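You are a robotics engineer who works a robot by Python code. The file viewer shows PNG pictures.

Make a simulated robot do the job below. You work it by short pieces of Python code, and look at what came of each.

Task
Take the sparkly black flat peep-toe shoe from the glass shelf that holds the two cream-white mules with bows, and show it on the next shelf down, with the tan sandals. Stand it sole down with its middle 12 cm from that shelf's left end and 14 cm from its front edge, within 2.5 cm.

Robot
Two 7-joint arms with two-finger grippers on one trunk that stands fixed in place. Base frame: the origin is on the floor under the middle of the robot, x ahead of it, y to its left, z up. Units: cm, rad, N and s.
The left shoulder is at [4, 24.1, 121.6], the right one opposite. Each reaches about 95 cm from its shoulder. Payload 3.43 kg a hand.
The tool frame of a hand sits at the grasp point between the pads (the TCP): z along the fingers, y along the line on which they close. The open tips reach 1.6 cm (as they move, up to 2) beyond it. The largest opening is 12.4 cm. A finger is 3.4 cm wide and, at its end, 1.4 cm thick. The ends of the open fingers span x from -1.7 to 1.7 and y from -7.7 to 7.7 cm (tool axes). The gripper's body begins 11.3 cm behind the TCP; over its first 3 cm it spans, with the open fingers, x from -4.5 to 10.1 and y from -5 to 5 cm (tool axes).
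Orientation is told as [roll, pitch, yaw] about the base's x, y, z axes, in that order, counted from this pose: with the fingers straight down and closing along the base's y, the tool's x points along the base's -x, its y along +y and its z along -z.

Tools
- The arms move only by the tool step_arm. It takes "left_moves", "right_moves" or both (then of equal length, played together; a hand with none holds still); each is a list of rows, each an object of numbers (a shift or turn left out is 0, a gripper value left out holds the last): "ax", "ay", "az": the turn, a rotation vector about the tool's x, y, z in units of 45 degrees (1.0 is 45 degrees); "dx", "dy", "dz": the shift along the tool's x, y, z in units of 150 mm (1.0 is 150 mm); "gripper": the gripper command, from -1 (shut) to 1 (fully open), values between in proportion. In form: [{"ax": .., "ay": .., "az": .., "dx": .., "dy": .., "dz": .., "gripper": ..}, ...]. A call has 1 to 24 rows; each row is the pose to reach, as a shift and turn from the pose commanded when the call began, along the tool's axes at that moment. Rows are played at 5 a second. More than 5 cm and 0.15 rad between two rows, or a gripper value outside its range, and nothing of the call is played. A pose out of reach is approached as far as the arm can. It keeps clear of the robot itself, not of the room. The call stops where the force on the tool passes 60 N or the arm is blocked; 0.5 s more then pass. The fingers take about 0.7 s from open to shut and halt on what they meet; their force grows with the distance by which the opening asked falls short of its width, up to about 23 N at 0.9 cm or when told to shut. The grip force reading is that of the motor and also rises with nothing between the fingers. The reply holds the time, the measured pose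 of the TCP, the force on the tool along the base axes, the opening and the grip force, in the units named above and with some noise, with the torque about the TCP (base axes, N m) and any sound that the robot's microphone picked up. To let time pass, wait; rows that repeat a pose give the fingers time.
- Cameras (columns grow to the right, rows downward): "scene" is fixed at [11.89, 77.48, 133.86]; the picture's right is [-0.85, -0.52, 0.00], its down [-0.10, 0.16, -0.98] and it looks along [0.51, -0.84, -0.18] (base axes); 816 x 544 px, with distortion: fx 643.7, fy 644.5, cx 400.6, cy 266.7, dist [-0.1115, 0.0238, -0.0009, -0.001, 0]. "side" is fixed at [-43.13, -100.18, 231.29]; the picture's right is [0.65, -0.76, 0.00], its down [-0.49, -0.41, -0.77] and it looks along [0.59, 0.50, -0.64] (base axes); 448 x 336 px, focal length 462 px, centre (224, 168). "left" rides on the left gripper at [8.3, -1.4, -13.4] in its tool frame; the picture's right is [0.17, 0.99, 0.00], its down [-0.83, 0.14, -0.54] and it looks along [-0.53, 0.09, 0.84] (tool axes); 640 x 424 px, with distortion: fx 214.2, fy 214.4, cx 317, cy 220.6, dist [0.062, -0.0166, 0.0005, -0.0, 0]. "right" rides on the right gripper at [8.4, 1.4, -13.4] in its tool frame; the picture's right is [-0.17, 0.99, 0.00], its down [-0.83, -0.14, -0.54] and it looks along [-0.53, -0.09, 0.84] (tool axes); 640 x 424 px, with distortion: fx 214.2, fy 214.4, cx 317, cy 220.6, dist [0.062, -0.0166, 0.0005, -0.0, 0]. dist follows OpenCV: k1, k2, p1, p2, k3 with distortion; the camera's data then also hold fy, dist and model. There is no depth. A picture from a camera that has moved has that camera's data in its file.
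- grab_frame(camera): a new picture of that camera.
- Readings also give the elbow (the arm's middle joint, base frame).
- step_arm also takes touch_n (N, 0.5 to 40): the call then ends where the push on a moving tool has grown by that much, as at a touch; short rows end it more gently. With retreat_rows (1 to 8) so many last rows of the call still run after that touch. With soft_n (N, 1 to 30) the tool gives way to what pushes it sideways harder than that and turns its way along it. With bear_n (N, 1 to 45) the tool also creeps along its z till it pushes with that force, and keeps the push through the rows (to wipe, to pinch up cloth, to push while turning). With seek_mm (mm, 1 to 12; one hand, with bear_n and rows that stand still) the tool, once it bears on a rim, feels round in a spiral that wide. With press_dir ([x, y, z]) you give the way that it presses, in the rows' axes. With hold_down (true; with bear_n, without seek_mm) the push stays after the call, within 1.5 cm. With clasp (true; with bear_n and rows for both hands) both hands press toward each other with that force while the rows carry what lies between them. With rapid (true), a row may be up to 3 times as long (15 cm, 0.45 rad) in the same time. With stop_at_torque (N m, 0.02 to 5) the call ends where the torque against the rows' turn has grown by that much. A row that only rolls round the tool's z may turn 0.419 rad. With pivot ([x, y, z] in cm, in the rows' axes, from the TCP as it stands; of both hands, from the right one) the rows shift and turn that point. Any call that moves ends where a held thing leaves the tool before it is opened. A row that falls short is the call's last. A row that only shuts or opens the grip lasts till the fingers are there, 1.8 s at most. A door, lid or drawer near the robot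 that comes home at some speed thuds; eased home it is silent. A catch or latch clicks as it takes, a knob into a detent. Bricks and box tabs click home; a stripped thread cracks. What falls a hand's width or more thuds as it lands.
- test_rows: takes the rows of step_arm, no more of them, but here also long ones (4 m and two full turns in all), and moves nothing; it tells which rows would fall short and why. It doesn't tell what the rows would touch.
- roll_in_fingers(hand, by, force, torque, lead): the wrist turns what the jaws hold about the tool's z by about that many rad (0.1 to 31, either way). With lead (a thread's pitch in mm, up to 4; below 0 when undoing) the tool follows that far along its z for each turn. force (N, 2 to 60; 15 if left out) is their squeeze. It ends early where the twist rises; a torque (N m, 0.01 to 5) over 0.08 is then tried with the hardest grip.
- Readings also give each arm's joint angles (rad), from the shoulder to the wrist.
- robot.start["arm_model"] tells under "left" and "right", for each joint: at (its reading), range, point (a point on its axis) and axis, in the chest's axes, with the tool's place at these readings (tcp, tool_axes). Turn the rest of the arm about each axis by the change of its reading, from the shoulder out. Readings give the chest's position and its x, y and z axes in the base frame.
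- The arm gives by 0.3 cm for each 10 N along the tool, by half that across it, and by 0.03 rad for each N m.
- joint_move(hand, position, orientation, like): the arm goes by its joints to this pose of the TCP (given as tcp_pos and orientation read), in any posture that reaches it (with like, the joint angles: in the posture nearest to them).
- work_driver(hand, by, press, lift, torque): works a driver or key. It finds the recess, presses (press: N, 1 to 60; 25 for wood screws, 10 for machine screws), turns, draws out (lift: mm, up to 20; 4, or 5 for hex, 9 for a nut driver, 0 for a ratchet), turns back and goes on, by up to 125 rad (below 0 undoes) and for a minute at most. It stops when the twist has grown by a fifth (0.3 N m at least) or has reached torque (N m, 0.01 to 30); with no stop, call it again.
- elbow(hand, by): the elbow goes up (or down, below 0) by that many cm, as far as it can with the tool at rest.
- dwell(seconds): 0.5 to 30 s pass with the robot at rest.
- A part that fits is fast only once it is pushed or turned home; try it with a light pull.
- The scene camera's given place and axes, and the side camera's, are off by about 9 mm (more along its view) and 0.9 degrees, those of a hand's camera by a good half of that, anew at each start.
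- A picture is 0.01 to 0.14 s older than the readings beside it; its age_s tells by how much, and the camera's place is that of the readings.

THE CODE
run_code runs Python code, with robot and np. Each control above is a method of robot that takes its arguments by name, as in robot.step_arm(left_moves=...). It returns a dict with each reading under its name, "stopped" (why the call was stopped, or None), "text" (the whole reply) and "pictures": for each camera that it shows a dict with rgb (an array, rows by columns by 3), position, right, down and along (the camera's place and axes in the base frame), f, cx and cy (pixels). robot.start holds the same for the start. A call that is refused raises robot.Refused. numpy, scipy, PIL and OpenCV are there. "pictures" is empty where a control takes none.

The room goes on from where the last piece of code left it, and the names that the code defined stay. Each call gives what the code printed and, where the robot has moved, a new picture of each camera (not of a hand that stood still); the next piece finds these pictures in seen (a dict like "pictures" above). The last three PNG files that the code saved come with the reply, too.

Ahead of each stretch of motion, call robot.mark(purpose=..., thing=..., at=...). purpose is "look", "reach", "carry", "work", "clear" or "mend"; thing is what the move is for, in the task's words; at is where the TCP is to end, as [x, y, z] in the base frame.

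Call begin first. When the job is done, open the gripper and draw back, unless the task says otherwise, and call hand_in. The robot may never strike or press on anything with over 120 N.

Request:
begin()

```text
The code runs in /workdir/runs/start0.
clock: 0.0
left_tcp_pos: [29.97, 15.89, 135.23]
left_orientation: [-0.002, -0.001, 0.003]
left_wrist_force: [-0.8, 0.1, 0.8]
left_torque: [0.0, 0.01, -0.01]
left_finger_gap: 12.43
left_grasp_force: 0.1
left_joint angles: [2.449, 0.691, -1.45, 1.857, -1.691, 2.548, -2.765]
left_elbow: [23.18, 45.31, 145.04]
right_tcp_pos: [29.88, -16.26, 141.39]
right_orientation: [-0.001, 0.0, -0.002]
right_wrist_force: [0.1, -0.1, 0.2]
right_torque: [-0.01, 0.0, 0.04]
right_finger_gap: 12.39
right_grasp_force: 0.0
right_joint angles: [2.724, 0.62, -1.728, 1.656, -2.625, -2.609, 2.255]
right_elbow: [17.39, -42.77, 150.2]
chest position: [-0.04, 0.0, 121.59]
chest axes: [[1.0, 0.0, 0.0], [0.0, 1.0, 0.0], [0.0, 0.0, 1.0]]
at 0 s; pictures: scene, right, left, side
```

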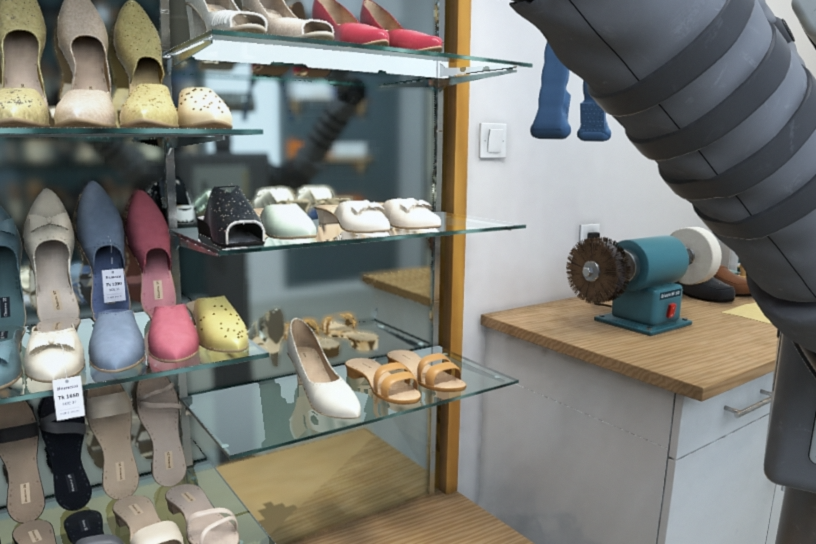

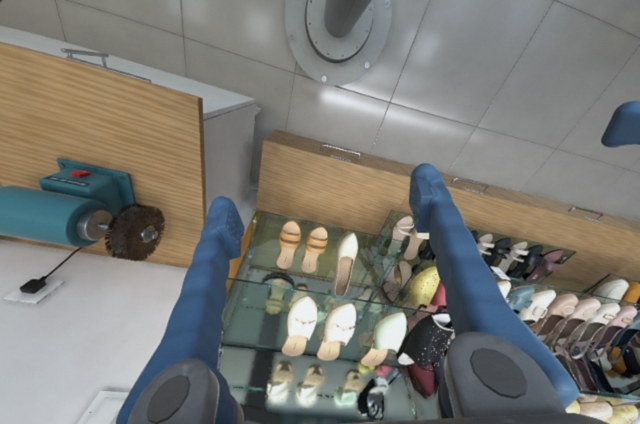

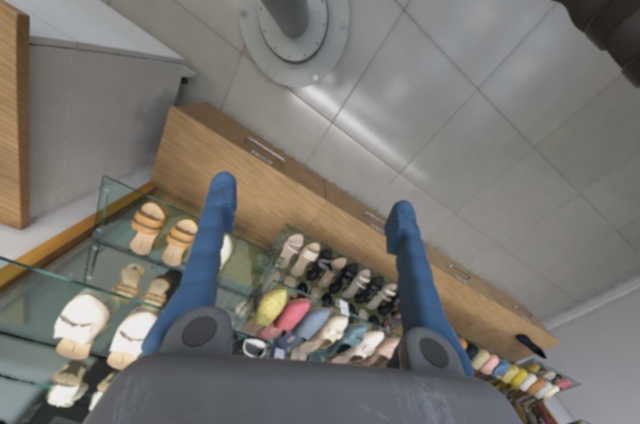

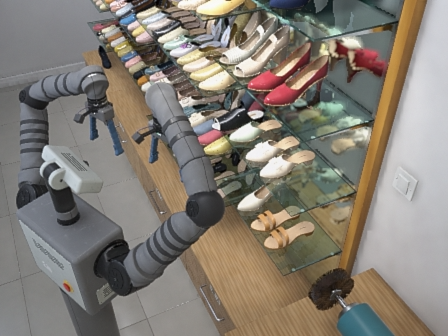

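```python
import cv2, numpy as np
from PIL import Image
S=robot.start
print(S.keys())
for k,p in S['pictures'].items():
    print(k,{a:(b if a!='rgb' else b.shape) for a,b in p.items()})
print(S['arm_model'])
def crop(p,box,s,name):
    im=Image.fromarray(p['rgb']).crop(box)
    im=im.resize((int(im.width*s),int(im.height*s)),Image.BICUBIC)
    im.save(name)
P0=S['pictures']
crop(P0['scene'],(150,150,550,480),3,'a.png')
crop(P0['right'],(200,190,480,424),4,'b.png')
crop(P0['side'],(180,40,400,300),4,'c.png')
```

```text
dict_keys(['stopped', 'text', 'clock', 'left_tcp_pos', 'left_orientation', 'left_wrist_force', 'left_torque', 'left_finger_gap', 'left_grasp_force', 'left_joint angles', 'left_elbow', 'right_tcp_pos', 'right_orientation', 'right_wrist_force', 'right_torque', 'right_finger_gap', 'right_grasp_force', 'right_joint angles', 'right_elbow', 'chest position', 'chest axes', 'pictures', 'arm_model'])
scene {'position': array([ 11.89,  77.48, 133.86]), 'right': array([-0.8522, -0.5233,  0.    ]), 'down': array([-0.0958,  0.1561, -0.9831]), 'along': array([ 0.5144, -0.8378, -0.1832]), 'f': 643.7, 'cx': 400.6, 'cy': 266.7, 'fy': 644.5, 'dist': array([-0.1115,  0.0238, -0.0009, -0.001 ,  0.    ]), 'model': 'radial', 'age_s': 0.102, 'rgb': (544, 816, 3)}
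right {'position': array([ 21.55, -14.71, 154.86]), 'right': array([ 1.672e-01,  9.859e-01, -4.000e-04]), 'down': array([ 0.8302, -0.1406,  0.5394]), 'along': array([ 0.5318, -0.0905, -0.8421]), 'f': 214.2, 'cx': 317.0, 'cy': 220.6, 'fy': 214.4, 'dist': array([ 0.062 , -0.0166,  0.0005, -0.    ,  0.    ]), 'model': 'radial', 'age_s': 0.029, 'rgb': (424, 640, 3)}
left {'position': array([ 21.78,  14.47, 148.51]), 'right': array([-0.1673,  0.9859, -0.0019]), 'down': array([0.8311, 0.1421, 0.5376]), 'along': array([ 0.5303,  0.0884, -0.8432]), 'f': 214.2, 'cx': 317.0, 'cy': 220.6, 'fy': 214.4, 'dist': array([ 0.062 , -0.0166,  0.0005, -0.    ,  0.    ]), 'model': 'radial', 'age_s': 0.024, 'rgb': (424, 640, 3)}
side {'position': array([ -43.13, -100.18,  231.29]), 'right': array([ 0.6481, -0.7616,  0.    ]), 'down': array([-0.4874, -0.4148, -0.7684]), 'along': array([ 0.5852,  0.498 , -0.64  ]), 'f': 461.6, 'cx': 224.0, 'cy': 168.0, 'age_s': 0.054, 'rgb': (336, 448, 3)}
{'left': {'at': [2.44852, 0.69063, -1.45089, 1.85633, -1.6907, 2.54801, -2.7653], 'range': [[-1.15192, 2.96706], [-0.40143, 2.56563], [-2.56563, 2.56563], [0.03491, 2.51327], [-2.86234, 2.86234], [-2.86234, 2.86234], [-3.00197, 3.00197]], 'point': [[4.0, 16.83, 0.0], [4.0, 24.12, 0.0], [9.41, 31.12, 6.52], [23.01, 45.07, 23.48], [26.48, 36.57, 29.72], [30.11, 15.9, 38.17], [30.11, 15.89, 32.67]], 'axis': [[0.0, -1.0, 0.0], [-0.7693, 0.0, 0.6389], [-0.4925, -0.637, -0.593], [0.8125, -0.0922, -0.5757], [-0.1607, 0.9138, -0.3731], [0.3173, 0.8067, 0.4985], [0.0003, 0.002, 1.0]], 'slides': [False, False, False, False, False, False, False], 'tcp': [30.1, 15.85, 13.67], 'tool_axes': [[-1.0, -0.0013, 0.0003], [-0.0013, 1.0, -0.002], [-0.0003, -0.002, -1.0]]}, 'right': {'at': [2.72394, 0.62012, -1.72823, 1.65579, -2.62532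, -2.60857, 2.25497], 'range': [[-1.15192, 2.96706], [-0.40143, 2.56563], [-2.56563, 2.56563], [0.03491, 2.51327], [-2.86234, 2.86234], [-2.86234, 2.86234], [-3.00197, 3.00197]], 'point': [[4.0, -16.84, 0.0], [4.0, -24.13, 0.0], [7.63, -30.51, 8.17], [17.27, -42.9, 28.68], [22.09, -35.44, 35.34], [29.93, -16.21, 44.3], [29.93, -16.2, 38.8]], 'axis': [[0.0, -1.0, 0.0], [0.914, 0.0, -0.4057], [0.3302, -0.5811, 0.7438], [-0.8658, 0.1276, 0.4839], [0.3467, 0.8502, 0.3961], [0.6711, 0.5475, -0.4999], [0.0, 0.0005, -1.0]], 'slides': [False, False, False, False, False, False, False], 'tcp': [29.93, -16.19, 19.8], 'tool_axes': [[-1.0, 0.0002, 0.0], [0.0002, 1.0, 0.0005], [0.0, 0.0005, -1.0]]}}
at 0 s; pictures: a.png, b.png, c.png
```

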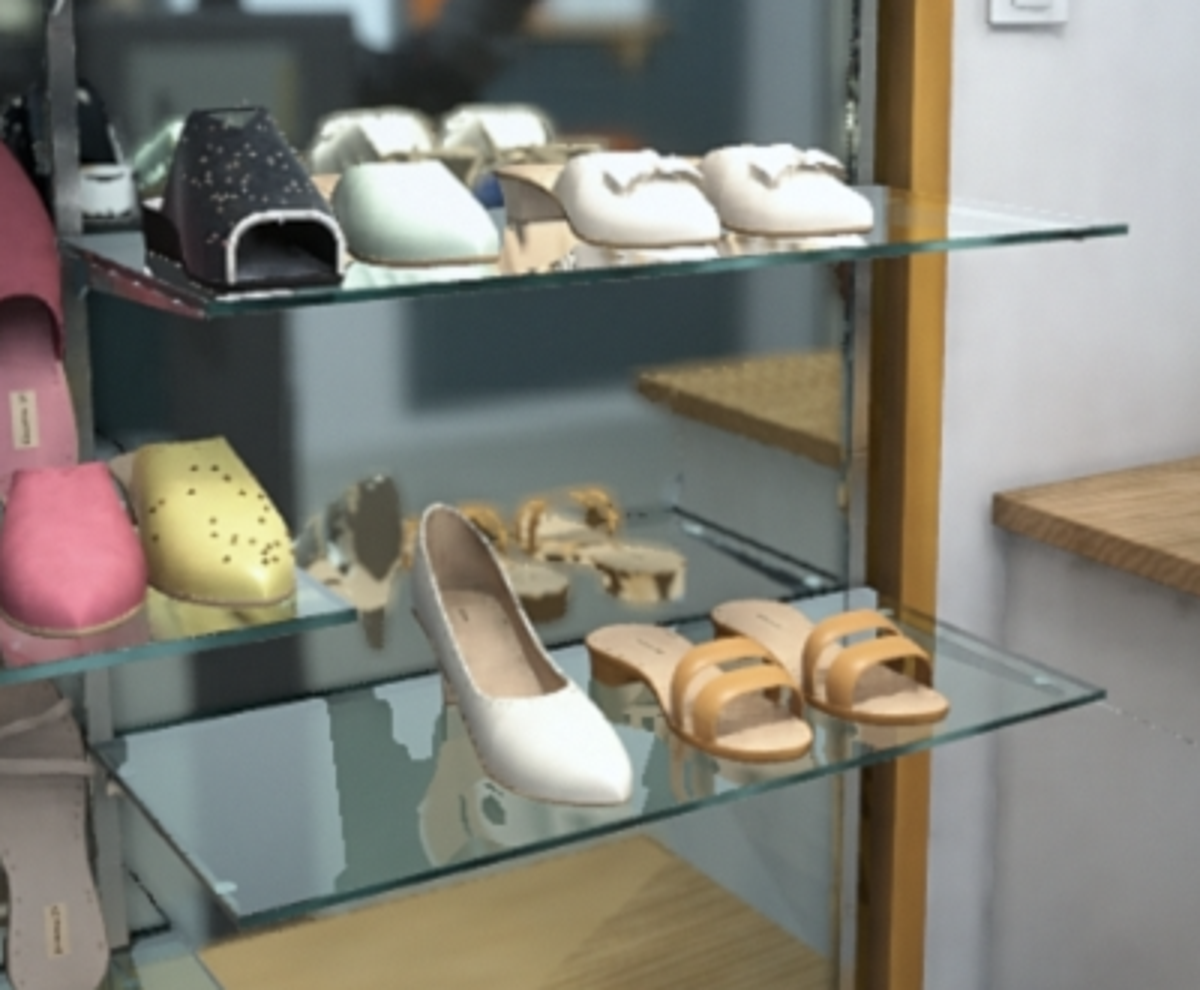

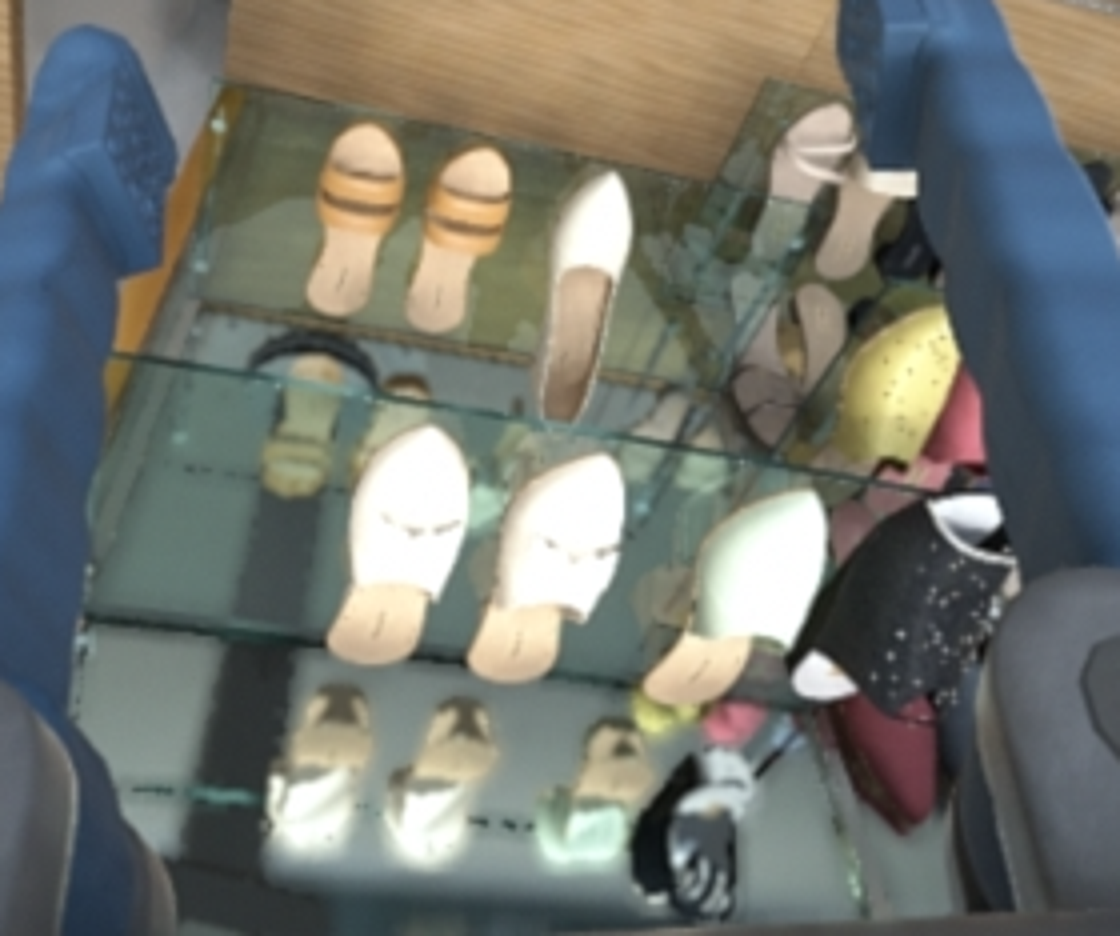

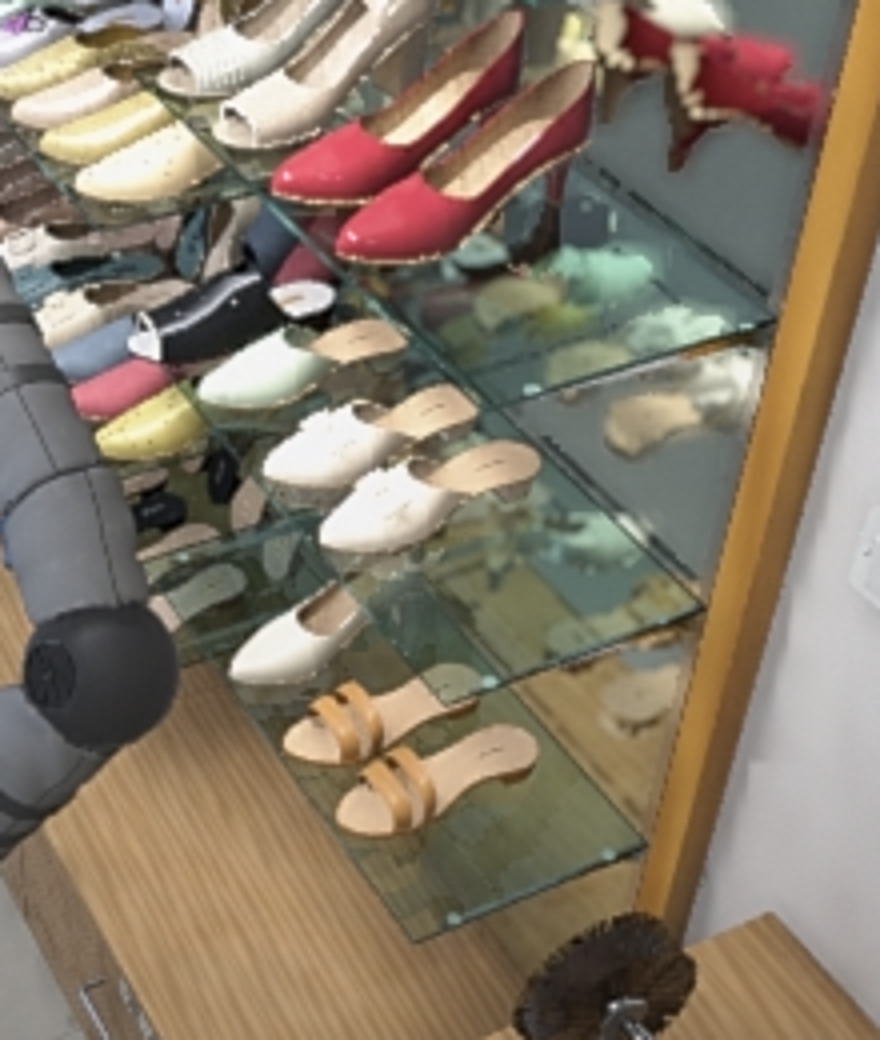

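```python
def KD(p):
    K=np.array([[p['f'],0,p['cx']],[0,p.get('fy',p['f']),p['cy']],[0,0,1.]])
    return K,np.array(p.get('dist',np.zeros(5)),float)
def Rm(p): return np.array([p['right'],p['down'],p['along']],float)
def ray(p,uv):
    K,D=KD(p)
    n=cv2.undistortPointsIter(np.array([[uv]],float),K,D,None,None,(3,100,1e-9))[0,0]
    d=Rm(p).T@np.array([n[0],n[1],1]); return np.array(p['position'],float),d/np.linalg.norm(d)
def proj(p,X):
    K,D=KD(p); X=np.atleast_2d(np.array(X,float))
    c=(X-p['position'])@Rm(p).T
    return cv2.projectPoints(c,np.zeros(3),np.zeros(3),K,D)[0][:,0]
def tri(obs):
    A=np.zeros((3,3));b=np.zeros(3)
    for p,uv in obs:
        o,d=ray(p,uv);M=np.eye(3)-np.outer(d,d);A+=M;b+=M@o
    X=np.linalg.solve(A,b)
    return X.round(2),[ (proj(p,X)[0]-uv).round(1) for p,uv in obs]
def onz(p,uv,z):
    o,d=ray(p,uv);return (o+d*(z-o[2])/d[2]).round(2)
from PIL import ImageDraw
def cropg(p,box,s,name,step=10,pts=None,lines=None,gamma=1.0):
    rgb=p['rgb']
    if gamma!=1: rgb=(255*(rgb/255.)**gamma).astype(np.uint8)
    im=Image.fromarray(rgb).crop(box)
    im=im.resize((int(im.width*s),int(im.height*s)),Image.BICUBIC)
    d=ImageDraw.Draw(im)
    T=lambda u,v:((u+.5-box[0])*s,(v+.5-box[1])*s)
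    for u in range((box[0]//step+1)*step,box[2],step):
        x=T(u,0)[0]; d.line([(x,0),(x,8)],fill=(255,255,0)); d.text((x-8,10),str(u),fill=(255,255,0))
    for v in range((box[1]//step+1)*step,box[3],step):
        y=T(0,v)[1]; d.line([(0,y),(8,y)],fill=(255,255,0)); d.text((10,y-5),str(v),fill=(255,255,0))
    if pts is not None:
        for u,v in proj(p,pts):
            x,y=T(u,v); d.ellipse([x-3,y-3,x+3,y+3],outline=(255,0,0))
    if lines is not None:
        for a,b in lines:
            q=proj(p,np.linspace(a,b,30)); d.line([T(*x) for x in q],fill=(255,0,255))
    im.save(name)
cropg(P0['scene'],(160,160,300,270),8,'a.png')
cropg(P0['scene'],(160,370,300,480),8,'b.png')
cropg(P0['left'],(0,160,320,424),4,'c.png',20)
sc,rt,lf,sd=P0['scene'],P0['right'],P0['left'],P0['side']
print('low FR',tri([(sc,(518,381)),(rt,(255,210)),(lf,(103,176)),(sd,(283.5,275))]))
print('low BR',tri([(sc,(436,345.5)),(sd,(341,252))]))
print('low FL',tri([(sc,(229,456)),(rt,(406,240))]))
```

```text
low FR (array([ 57.39, -45.1 ,  84.54]), [array([2.4, 3.9]), array([-1.6,  0.2]), array([0.3, 0.8]), array([-0.1, -2.2])])
low BR (array([ 82.78, -56.6 ,  84.92]), [array([4.2, 4.3]), array([ 1.2, -3.4])])
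low FL (array([82.35, 12.46, 85.38]), [array([6.3, 6.1]), array([1.6, 3.1])])
at 0 s; pictures: a.png, b.png, c.png
```

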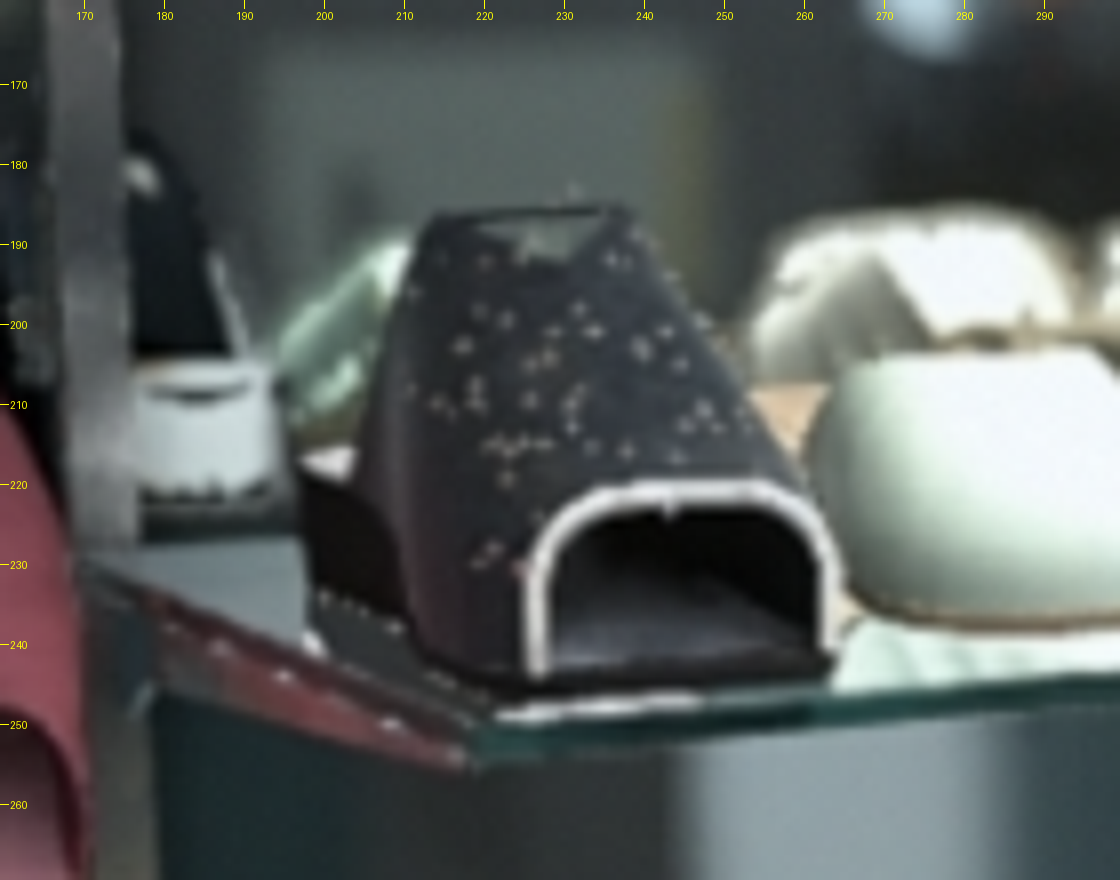

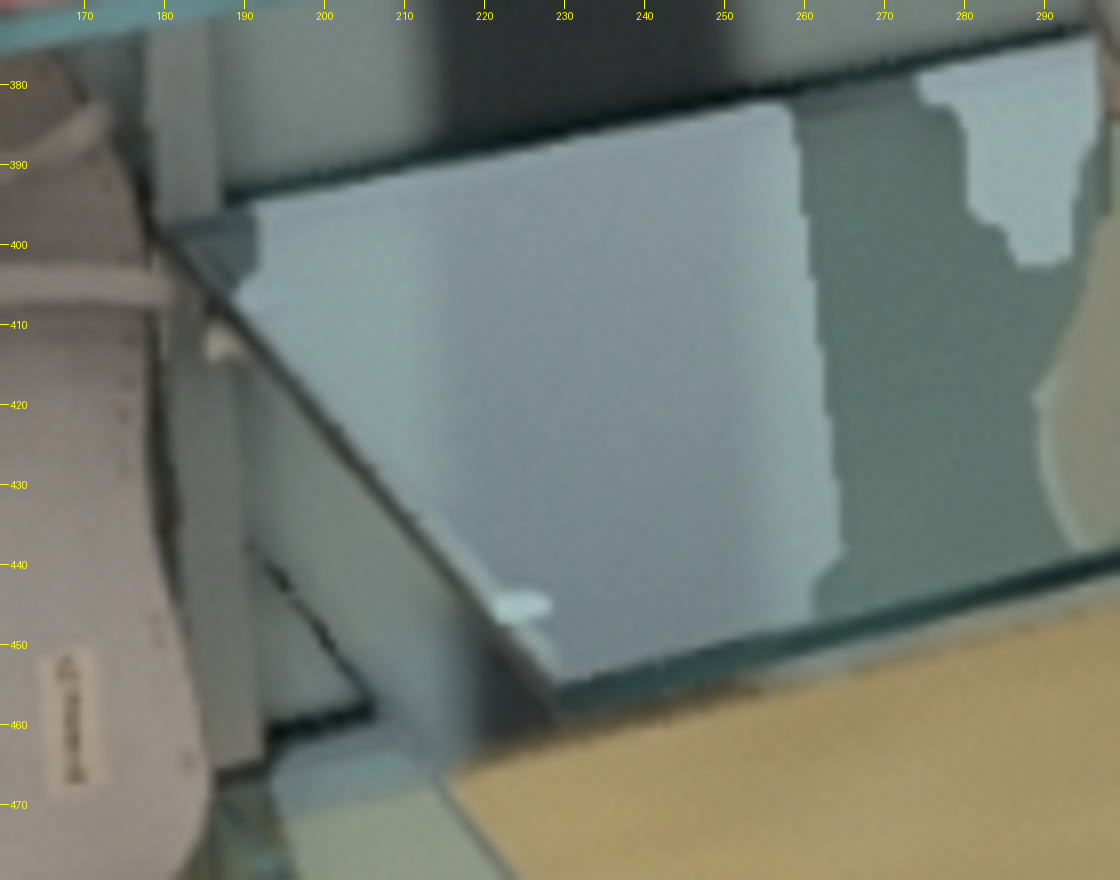

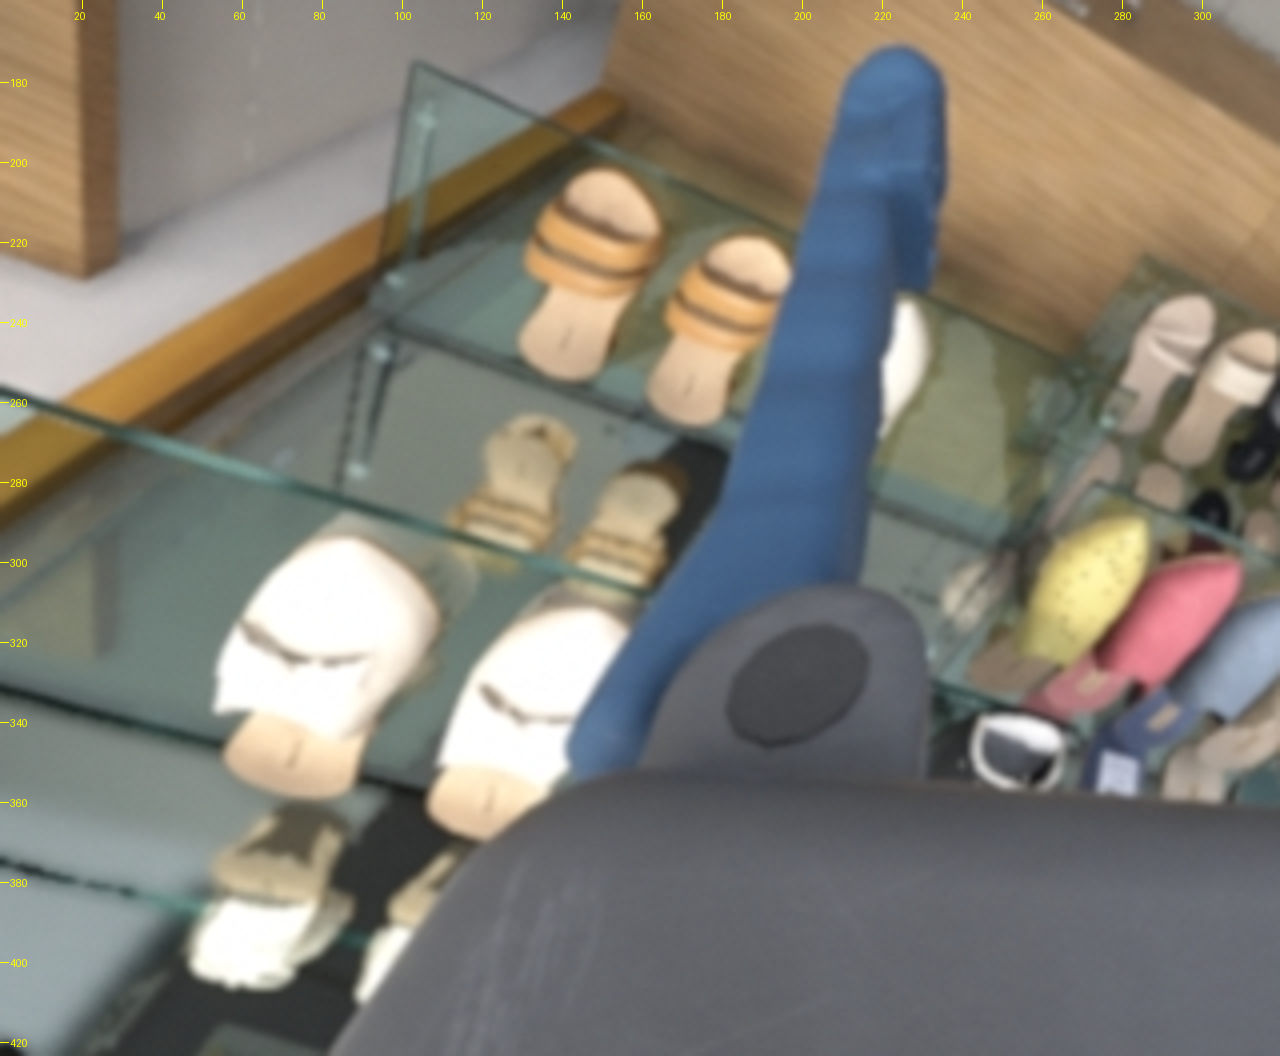

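```python
def avg(cam,n=6):
    fr=[]
    for i in range(n):
        r=robot.grab_frame(camera=cam); fr.append(r['pictures'][cam])
    p=dict(fr[-1]); p['rgb']=np.mean([f['rgb'] for f in fr],0).round().astype(np.uint8)
    for k in ['position','right','down','along']: p[k]=np.mean([f[k] for f in fr],0)
    return p
sc,rt,lf,sd=[avg(c) for c in ['scene','right','left','side']]
cropg(rt,(230,195,420,310),7,'a.png')
cropg(rt,(330,280,480,400),8,'b.png',gamma=0.7)
cropg(sd,(195,85,305,185),11,'c.png',gamma=0.8)
```

```text
at 0 s; pictures: a.png, b.png, c.png
```

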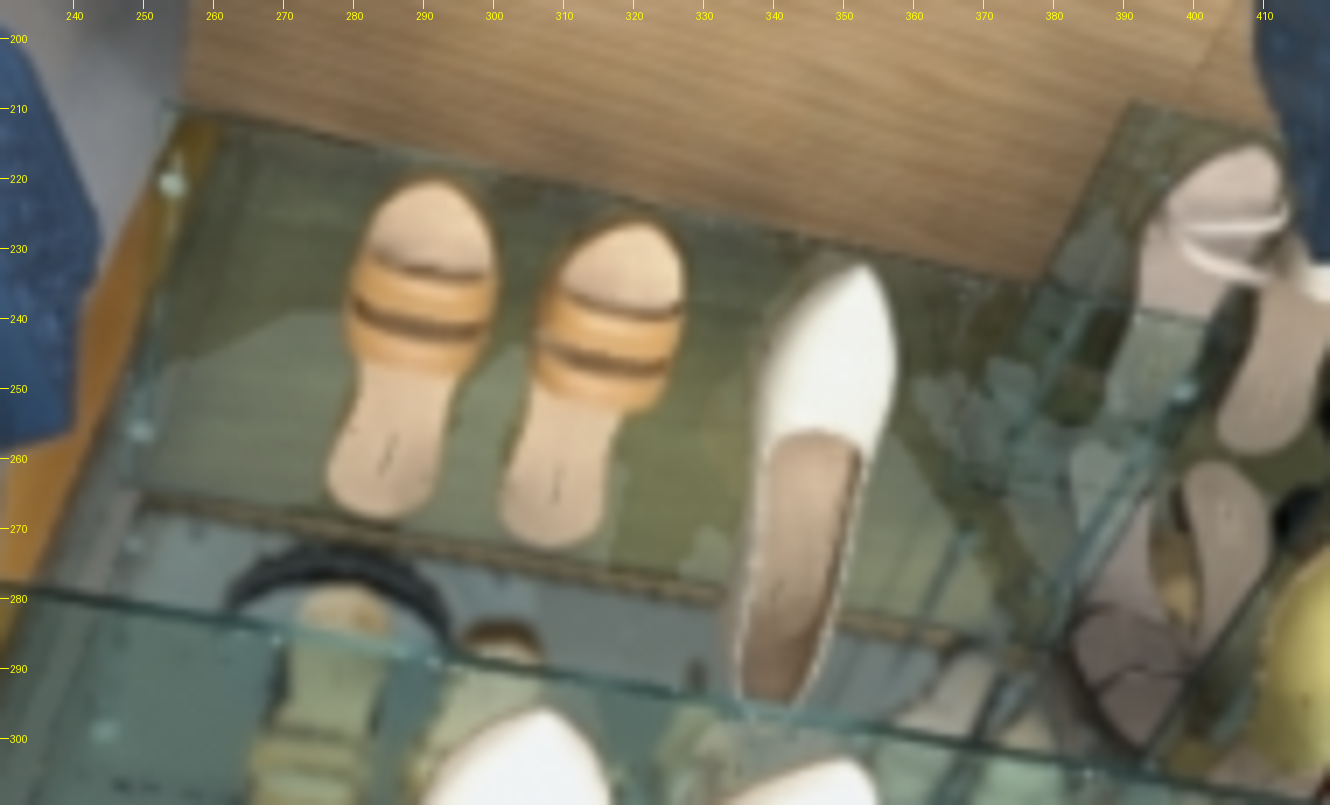

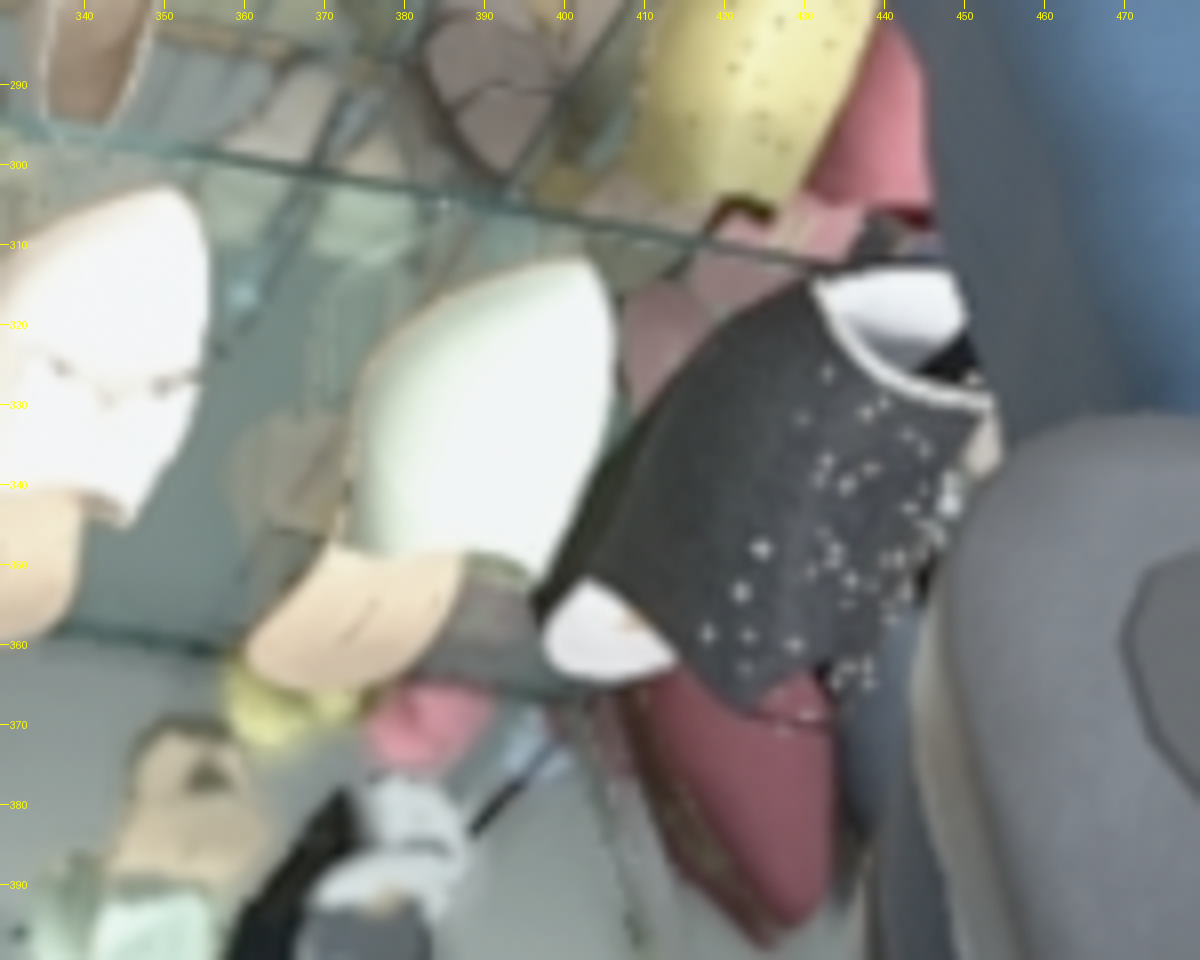

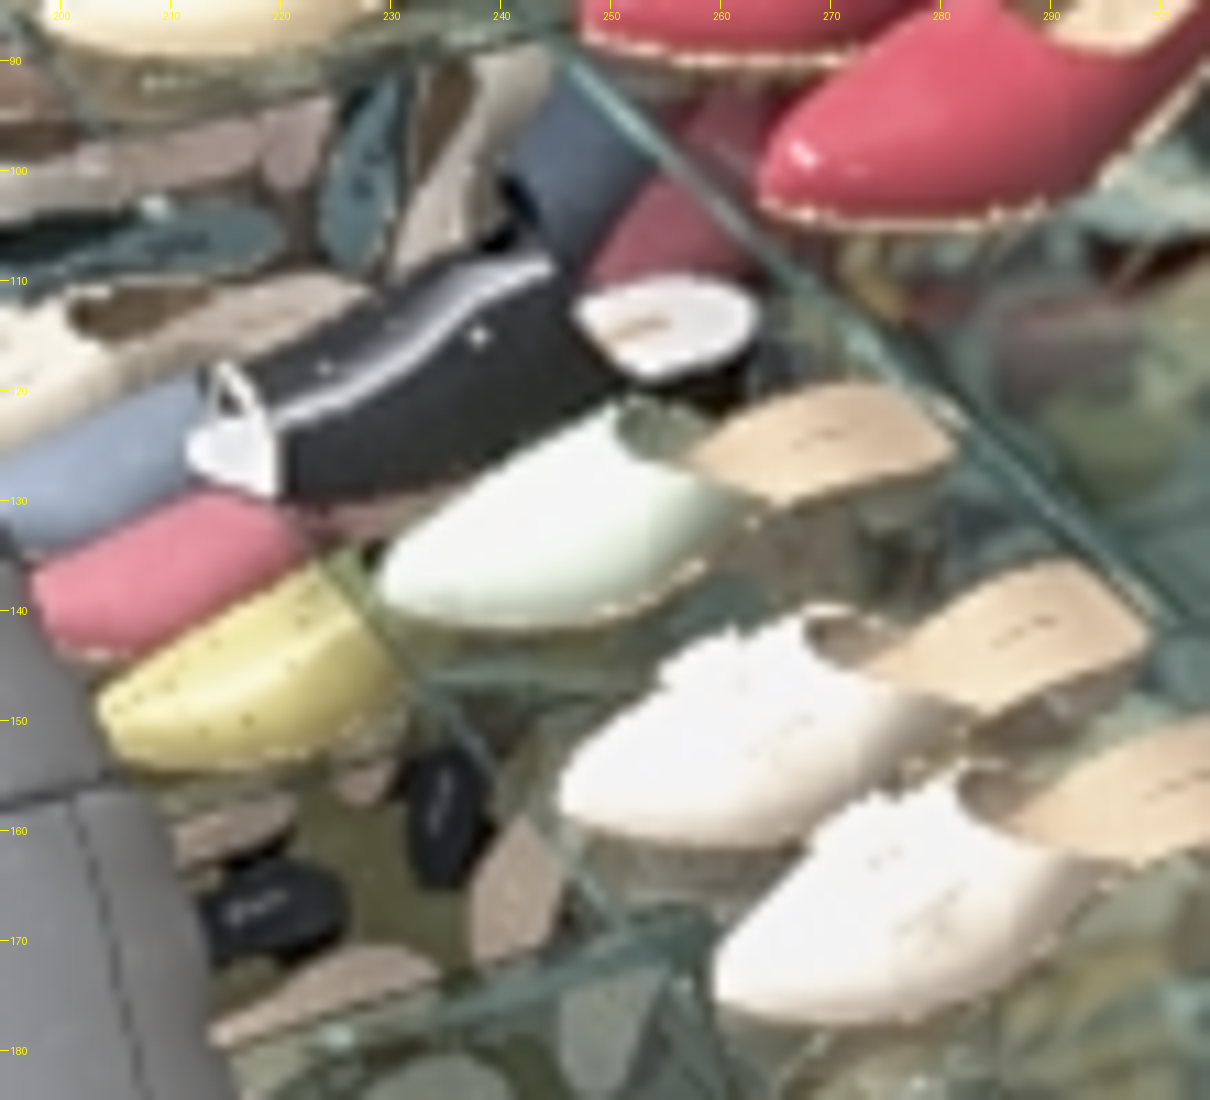

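```python
cropg(sc,(330,190,540,430),5,'a.png')
cropg(sd,(230,100,380,285),7,'b.png',gamma=0.9)
cropg(sc,(150,10,550,150),3.5,'c.png',20)
```

```text
at 0 s; pictures: a.png, b.png, c.png
```

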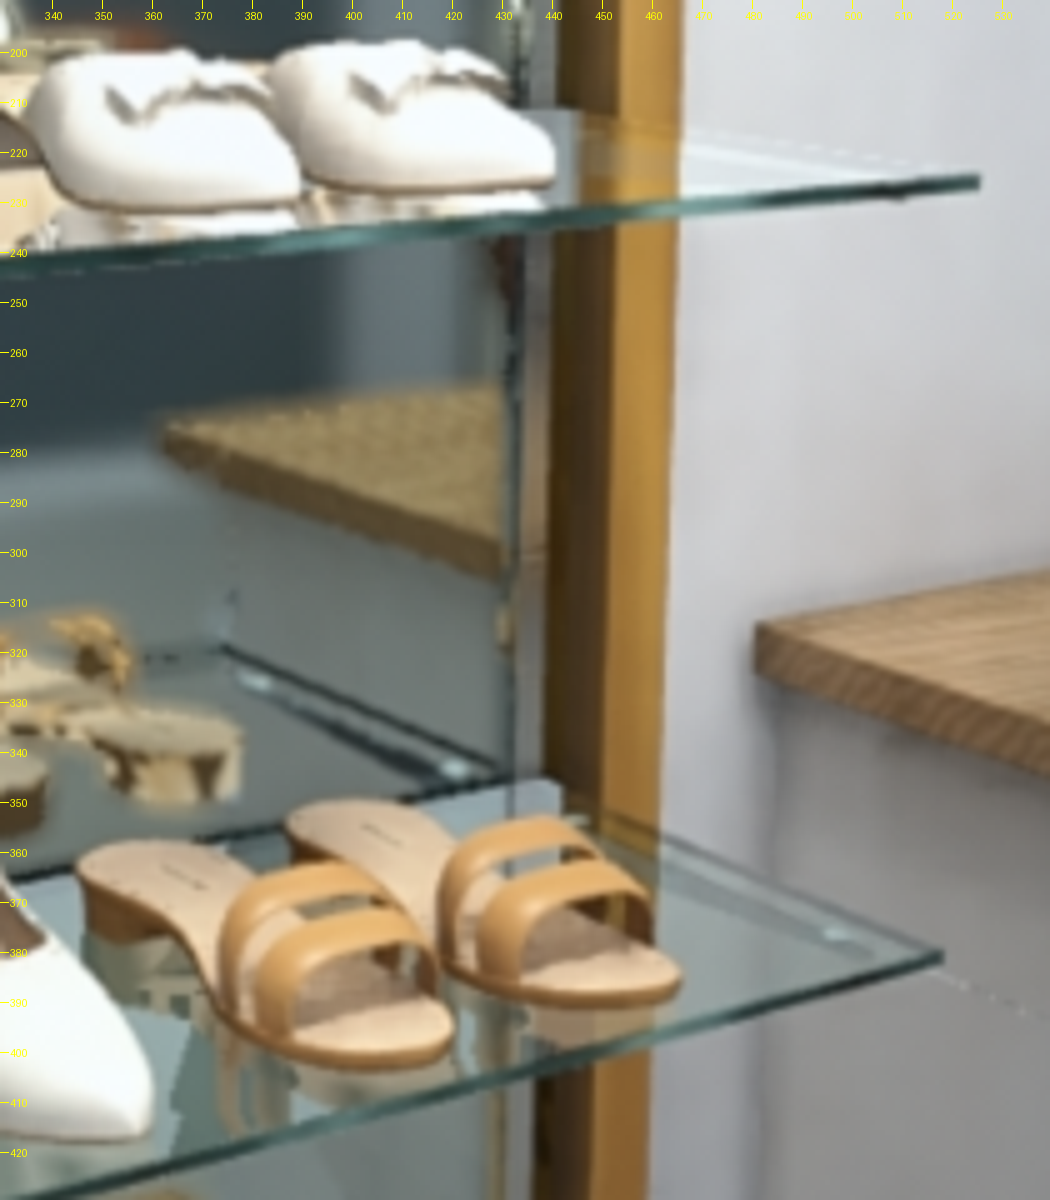

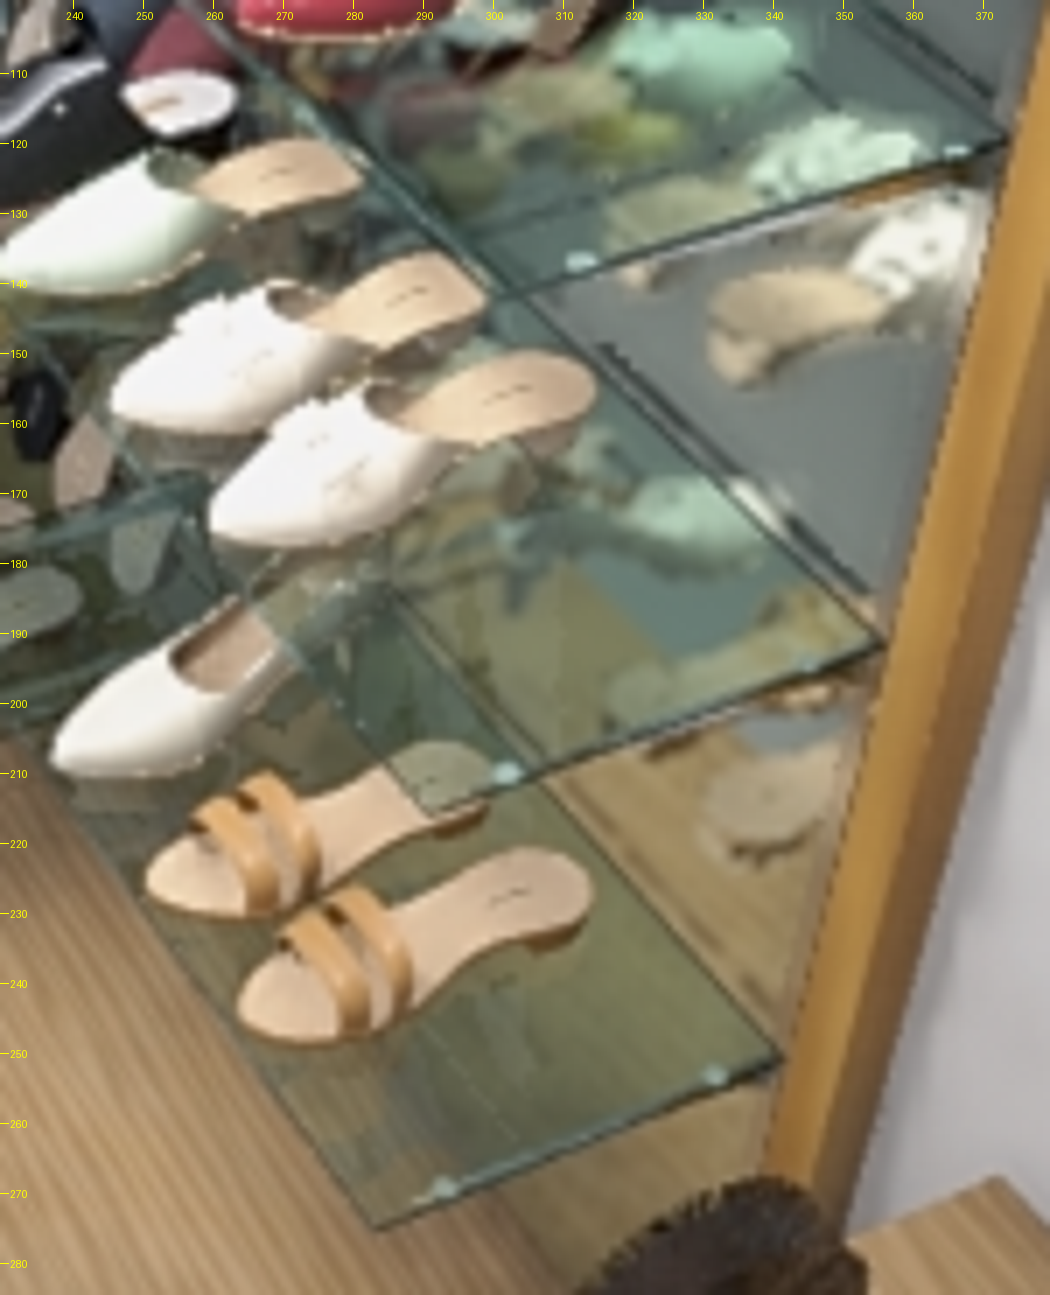

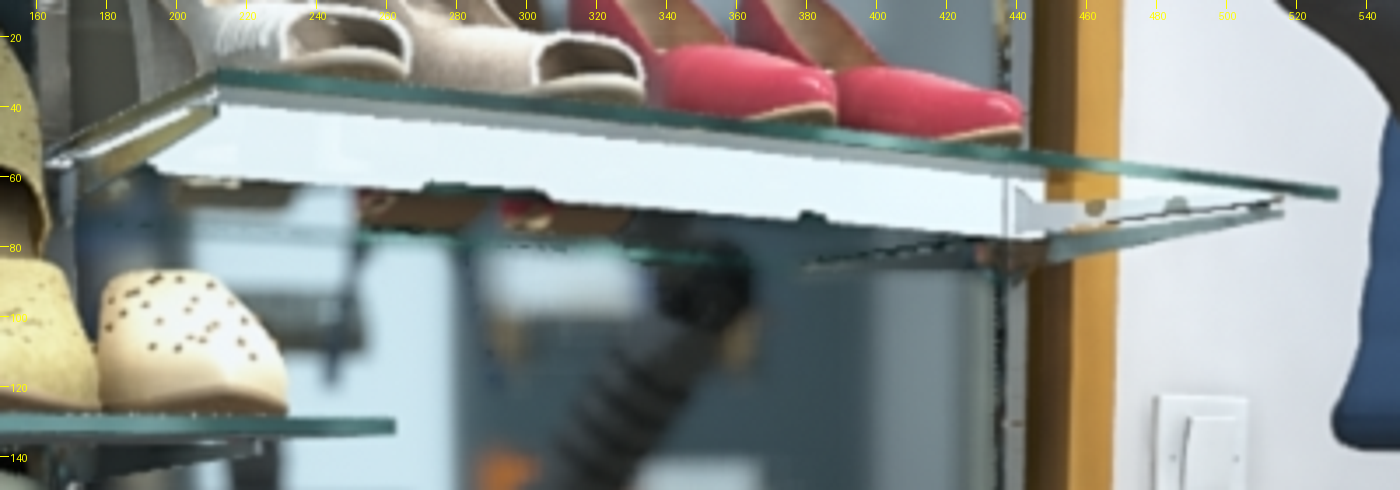

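```python
from scipy.optimize import least_squares
from scipy.spatial.transform import Rotation as Rot
cams={'sc':sc,'sd':sd,'rt':rt,'lf':lf}
grp={'sc':0,'sd':1,'rt':2,'lf':3}
def corr(p,d):
    q=dict(p); R=Rm(p); R2=Rot.from_rotvec(d[3:]).as_matrix()@R
    q['position']=np.array(p['position'])+R.T@d[:3]; q['right'],q['down'],q['along']=R2; return q
# shelf points: (s in 0..1 from left, t in 0..1 from front, level)
cobs=[('sc',(0,0,0),(229,454.8)),('sc',(0,1,0),(179.5,397.5)),('sc',(1,0,0),(518,379.5)),('sc',(1,1,0),(438,345.5)),
('sc',(0,0,1),(218.5,251.5)),('sc',(0,1,1),(169,228.5)),('sc',(1,0,1),(525.3,224.3)),('sc',(0,0,2),(211.5,29)),('sc',(1,0,2),(531.5,63)),
('sd',(1,0,0),(283.3,275)),('sd',(1,1,0),(341,250.3)),('sd',(1,0,1),(291.3,216)),('sd',(1,1,1),(355.8,191.3)),('sd',(1,0,2),(301,142)),('sd',(1,1,2),(373.3,119)),
('rt',(1,0,0),(253,209)),('rt',(0,0,0),(402.5,240.5)),('lf',(1,0,0),(103,174.7))]
lobs=[('rt',(0,0,1),(1,0,1),[(230,278),(330,294.5),(430,312)]),('lf',(0,0,1),(1,0,1),[(0,256),(160,307.5)]),('rt',(0,0,0),(1,0,0),[(377,234.5)]),('lf',(0,0,0),(1,0,0),[(266,249)])]
fobs=[{'sc':(496,376),'sd':(293,269.3),'rt':(254,220.8),'lf':(106,189.5)},
{'sd':(331.7,253.3),'rt':(249.5,256),'lf':(98.5,229.5)},
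{'sc':(224.7,445),'rt':(398.5,250.3),'lf':(277,265)},
{'sc':(406,356.5),'rt':(284.7,259.5),'sd':(302,227.5),'lf':(141.3,243.5)},
{'sc':(366,365),'rt':(309,264),'lf':(171.5,255)},
{'sd':(302,156),'rt':(294.5,346),'lf':(73,347.5)},
{'sd':(287.5,141.5),'rt':(329.5,351),'lf':(122,359)},
{'sd':(269,124),'rt':(375,356.5)},
{'sc':(269,353.5),'lf':(274,280)}]
def shp(m,q):
    a=m[2]; n=np.array([np.cos(a),np.sin(a),0]); r=np.array([np.sin(a),-np.cos(a),0])
    return np.array([m[0],m[1],m[5+q[2]]])+r*m[3]*q[0]+n*m[4]*q[1]
def fit(verbose=True):
    def res(x):
        m=x[:8]; D=x[8:32].reshape(4,6); F=x[32:].reshape(-1,3)
        C={k:corr(cams[k],D[grp[k]]) for k in cams}
        r=[]
        for c,q,uv in cobs: r+=list((proj(C[c],shp(m,q))[0]-uv)/0.7)
        for c,a,b,uvs in lobs:
            for uv in uvs:
                o,d=ray(C[c],uv); n=np.cross(shp(m,a)-o,shp(m,b)-o); r.append(d@n/np.linalg.norm(n)*C[c]['f']/0.7)
        for X,ob in zip(F,fobs):
            for c,uv in ob.items(): r+=list((proj(C[c],X)[0]-uv)/0.7)
        for i in range(4):
            k=1 if i<2 else .6
            r+=list(D[i,:3]/(np.array([.5,.5,.8])*k))+list(D[i,3:]/(0.01*k))
        return np.array(r)
    x0=np.r_[82.3,12.5,-0.41,63,28,85,115,145,np.zeros(24),np.concatenate([tri([(cams[c],uv) for c,uv in ob.items()])[0] for ob in fobs])]
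    s=least_squares(res,x0,loss='soft_l1',x_scale='jac')
    sd_=np.sqrt(np.diag(np.linalg.inv(s.jac.T@s.jac)))
    m=s.x[:8];D=s.x[8:32].reshape(4,6);F=s.x[32:].reshape(-1,3)
    if verbose: print(m.round(3),sd_[:8].round(2));print(D.round(3));print(F.round(1));print(s.fun.round(1))
    return m,D,F
np.set_printoptions(suppress=True,linewidth=160)
m,D,F=fit()
C={k:corr(cams[k],D[grp[k]]) for k in cams}
def toS(X):
    a=m[2]; n=np.array([np.cos(a),np.sin(a),0]); r=np.array([np.sin(a),-np.cos(a),0]); d=np.array(X)-[m[0],m[1],0]
    return np.array([d@r,d@n,d[2]]).round(2)
def frS(s):
    a=m[2]; n=np.array([np.cos(a),np.sin(a),0]); r=np.array([np.sin(a),-np.cos(a),0])
    return np.array([m[0],m[1],s[2]])+r*s[0]+n*s[1]
for X in F: print(toS(X))
def T(**k):
    X,e=tri([(C[c],uv) for c,uv in k.items()]); return toS(X),X,e
print('toe top',T(sc=(245,220.5),rt=(446,328.5),sd=(216.5,120)))
print('toe right base',T(sc=(263,241),rt=(431.5,315),sd=(219,129.5)))
print('vamp top right',T(sc=(237,185.5),rt=(422,368),sd=(244.5,108.5)))
print('heel back',T(rt=(402,363),sd=(263,113)))
```

```text
[ 82.567  12.198  -0.418  62.835  27.857  84.326 117.139 148.675] [0.81 0.46 0.01 0.48 0.28 0.94 0.74 0.61]
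[[ 0.835  0.853  0.179  0.006  0.001  0.011]
 [-0.303 -0.057  0.007 -0.002 -0.003 -0.003]
 [-0.209  0.109  0.964 -0.001 -0.001 -0.006]
 [ 0.238  0.229 -0.702  0.001 -0.003  0.001]]
[[ 62.5 -46.6  83.6]
 [ 79.3 -54.1  83.8]
 [ 87.    9.   83.7]
 [ 80.7 -38.6  87. ]
 [ 85.1 -29.5  86.8]
 [ 83.7 -32.2 120.7]
 [ 87.6 -22.7 120.9]
 [ 92.8  -9.8 121.1]
 [ 75.   10.3 102.3]]
[ 0.2  1.6  0.3  0.4 -0.5 -0.3 -0.7 -0.3  0.1 -0.4  0.1  1.5  0.2  0.6  0.  -0.3  0.4  0.3 -0.5 -0.3  0.2  0.5 -0.8 -0.6 -0.1  0.6 -0.9 -0.2  0.4  0.5 -0.8
  0.6  7.   1.7 -0.  -0.2  0.7  0.1  0.2  0.9  0.3  1.1  0.8  0.4 -0.2  0.8 -0.2  0.3  0.4  0.5 -0.5  0.3 -0.2  0.6  0.3 -0.1 -0.8 -0.3 -0.2  0.1 -0.5 -0.4
 -0.5 -0.2 -0.8  0.3 -0.8  0.6  0.3  0.3 -0.4 -0.2 -0.4 -0.9 -1.   0.5  0.1 -0.  -0.2 -0.3 -0.6  0.1  0.4 -0.1 -0.  -0.4 -1.   0.2  1.  -0.  -0.1 -0.  -0.1
 -0.1 -0.1 -0.1 -0.4  1.7  1.7  0.2  0.6  0.1  1.1 -0.6 -0.1  0.  -0.2 -0.3 -0.3 -0.7  0.4  2.  -0.2 -0.1 -1.   0.8  0.8 -1.5  0.1 -0.6  0.2]
[61.86  5.55 83.58]
[61.93 23.98 83.8 ]
[ 1.1   5.38 83.67]
[47.16 18.95 87.03]
[37.06 19.26 86.83]
[ 40.13  19.03 120.74]
[ 29.85  18.81 120.9 ]
[ 15.96  18.31 121.06]
[  4.87  -6.17 102.33]
toe top (array([  4.16,  -0.43, 121.47]), array([ 80.48,   8.57, 121.47]), [array([ 0.6, -0. ]), array([ 0.8, -0.4]), array([ 0.5, -0.1])])
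toe right base (array([  6.79,  -0.61, 118.27]), array([ 79.25,   6.24, 118.27]), [array([ 0.1, -0.4]), array([ 0.2, -0.7]), array([ 0.3, -0.1])])
vamp top right (array([  7.19,  11.01, 125.89]), array([ 89.71,   1.16, 125.89]), [array([-0.,  0.]), array([-0.6, -0.6]), array([-0.1, -0.3])])
heel back (array([  5.89,  21.12, 120.11]), array([ 99.48,  -1.76, 120.11]), [array([-0.6, -0.7]), array([-0.1, -0.5])])
at 0 s; pictures: none, as the robot has not moved
```

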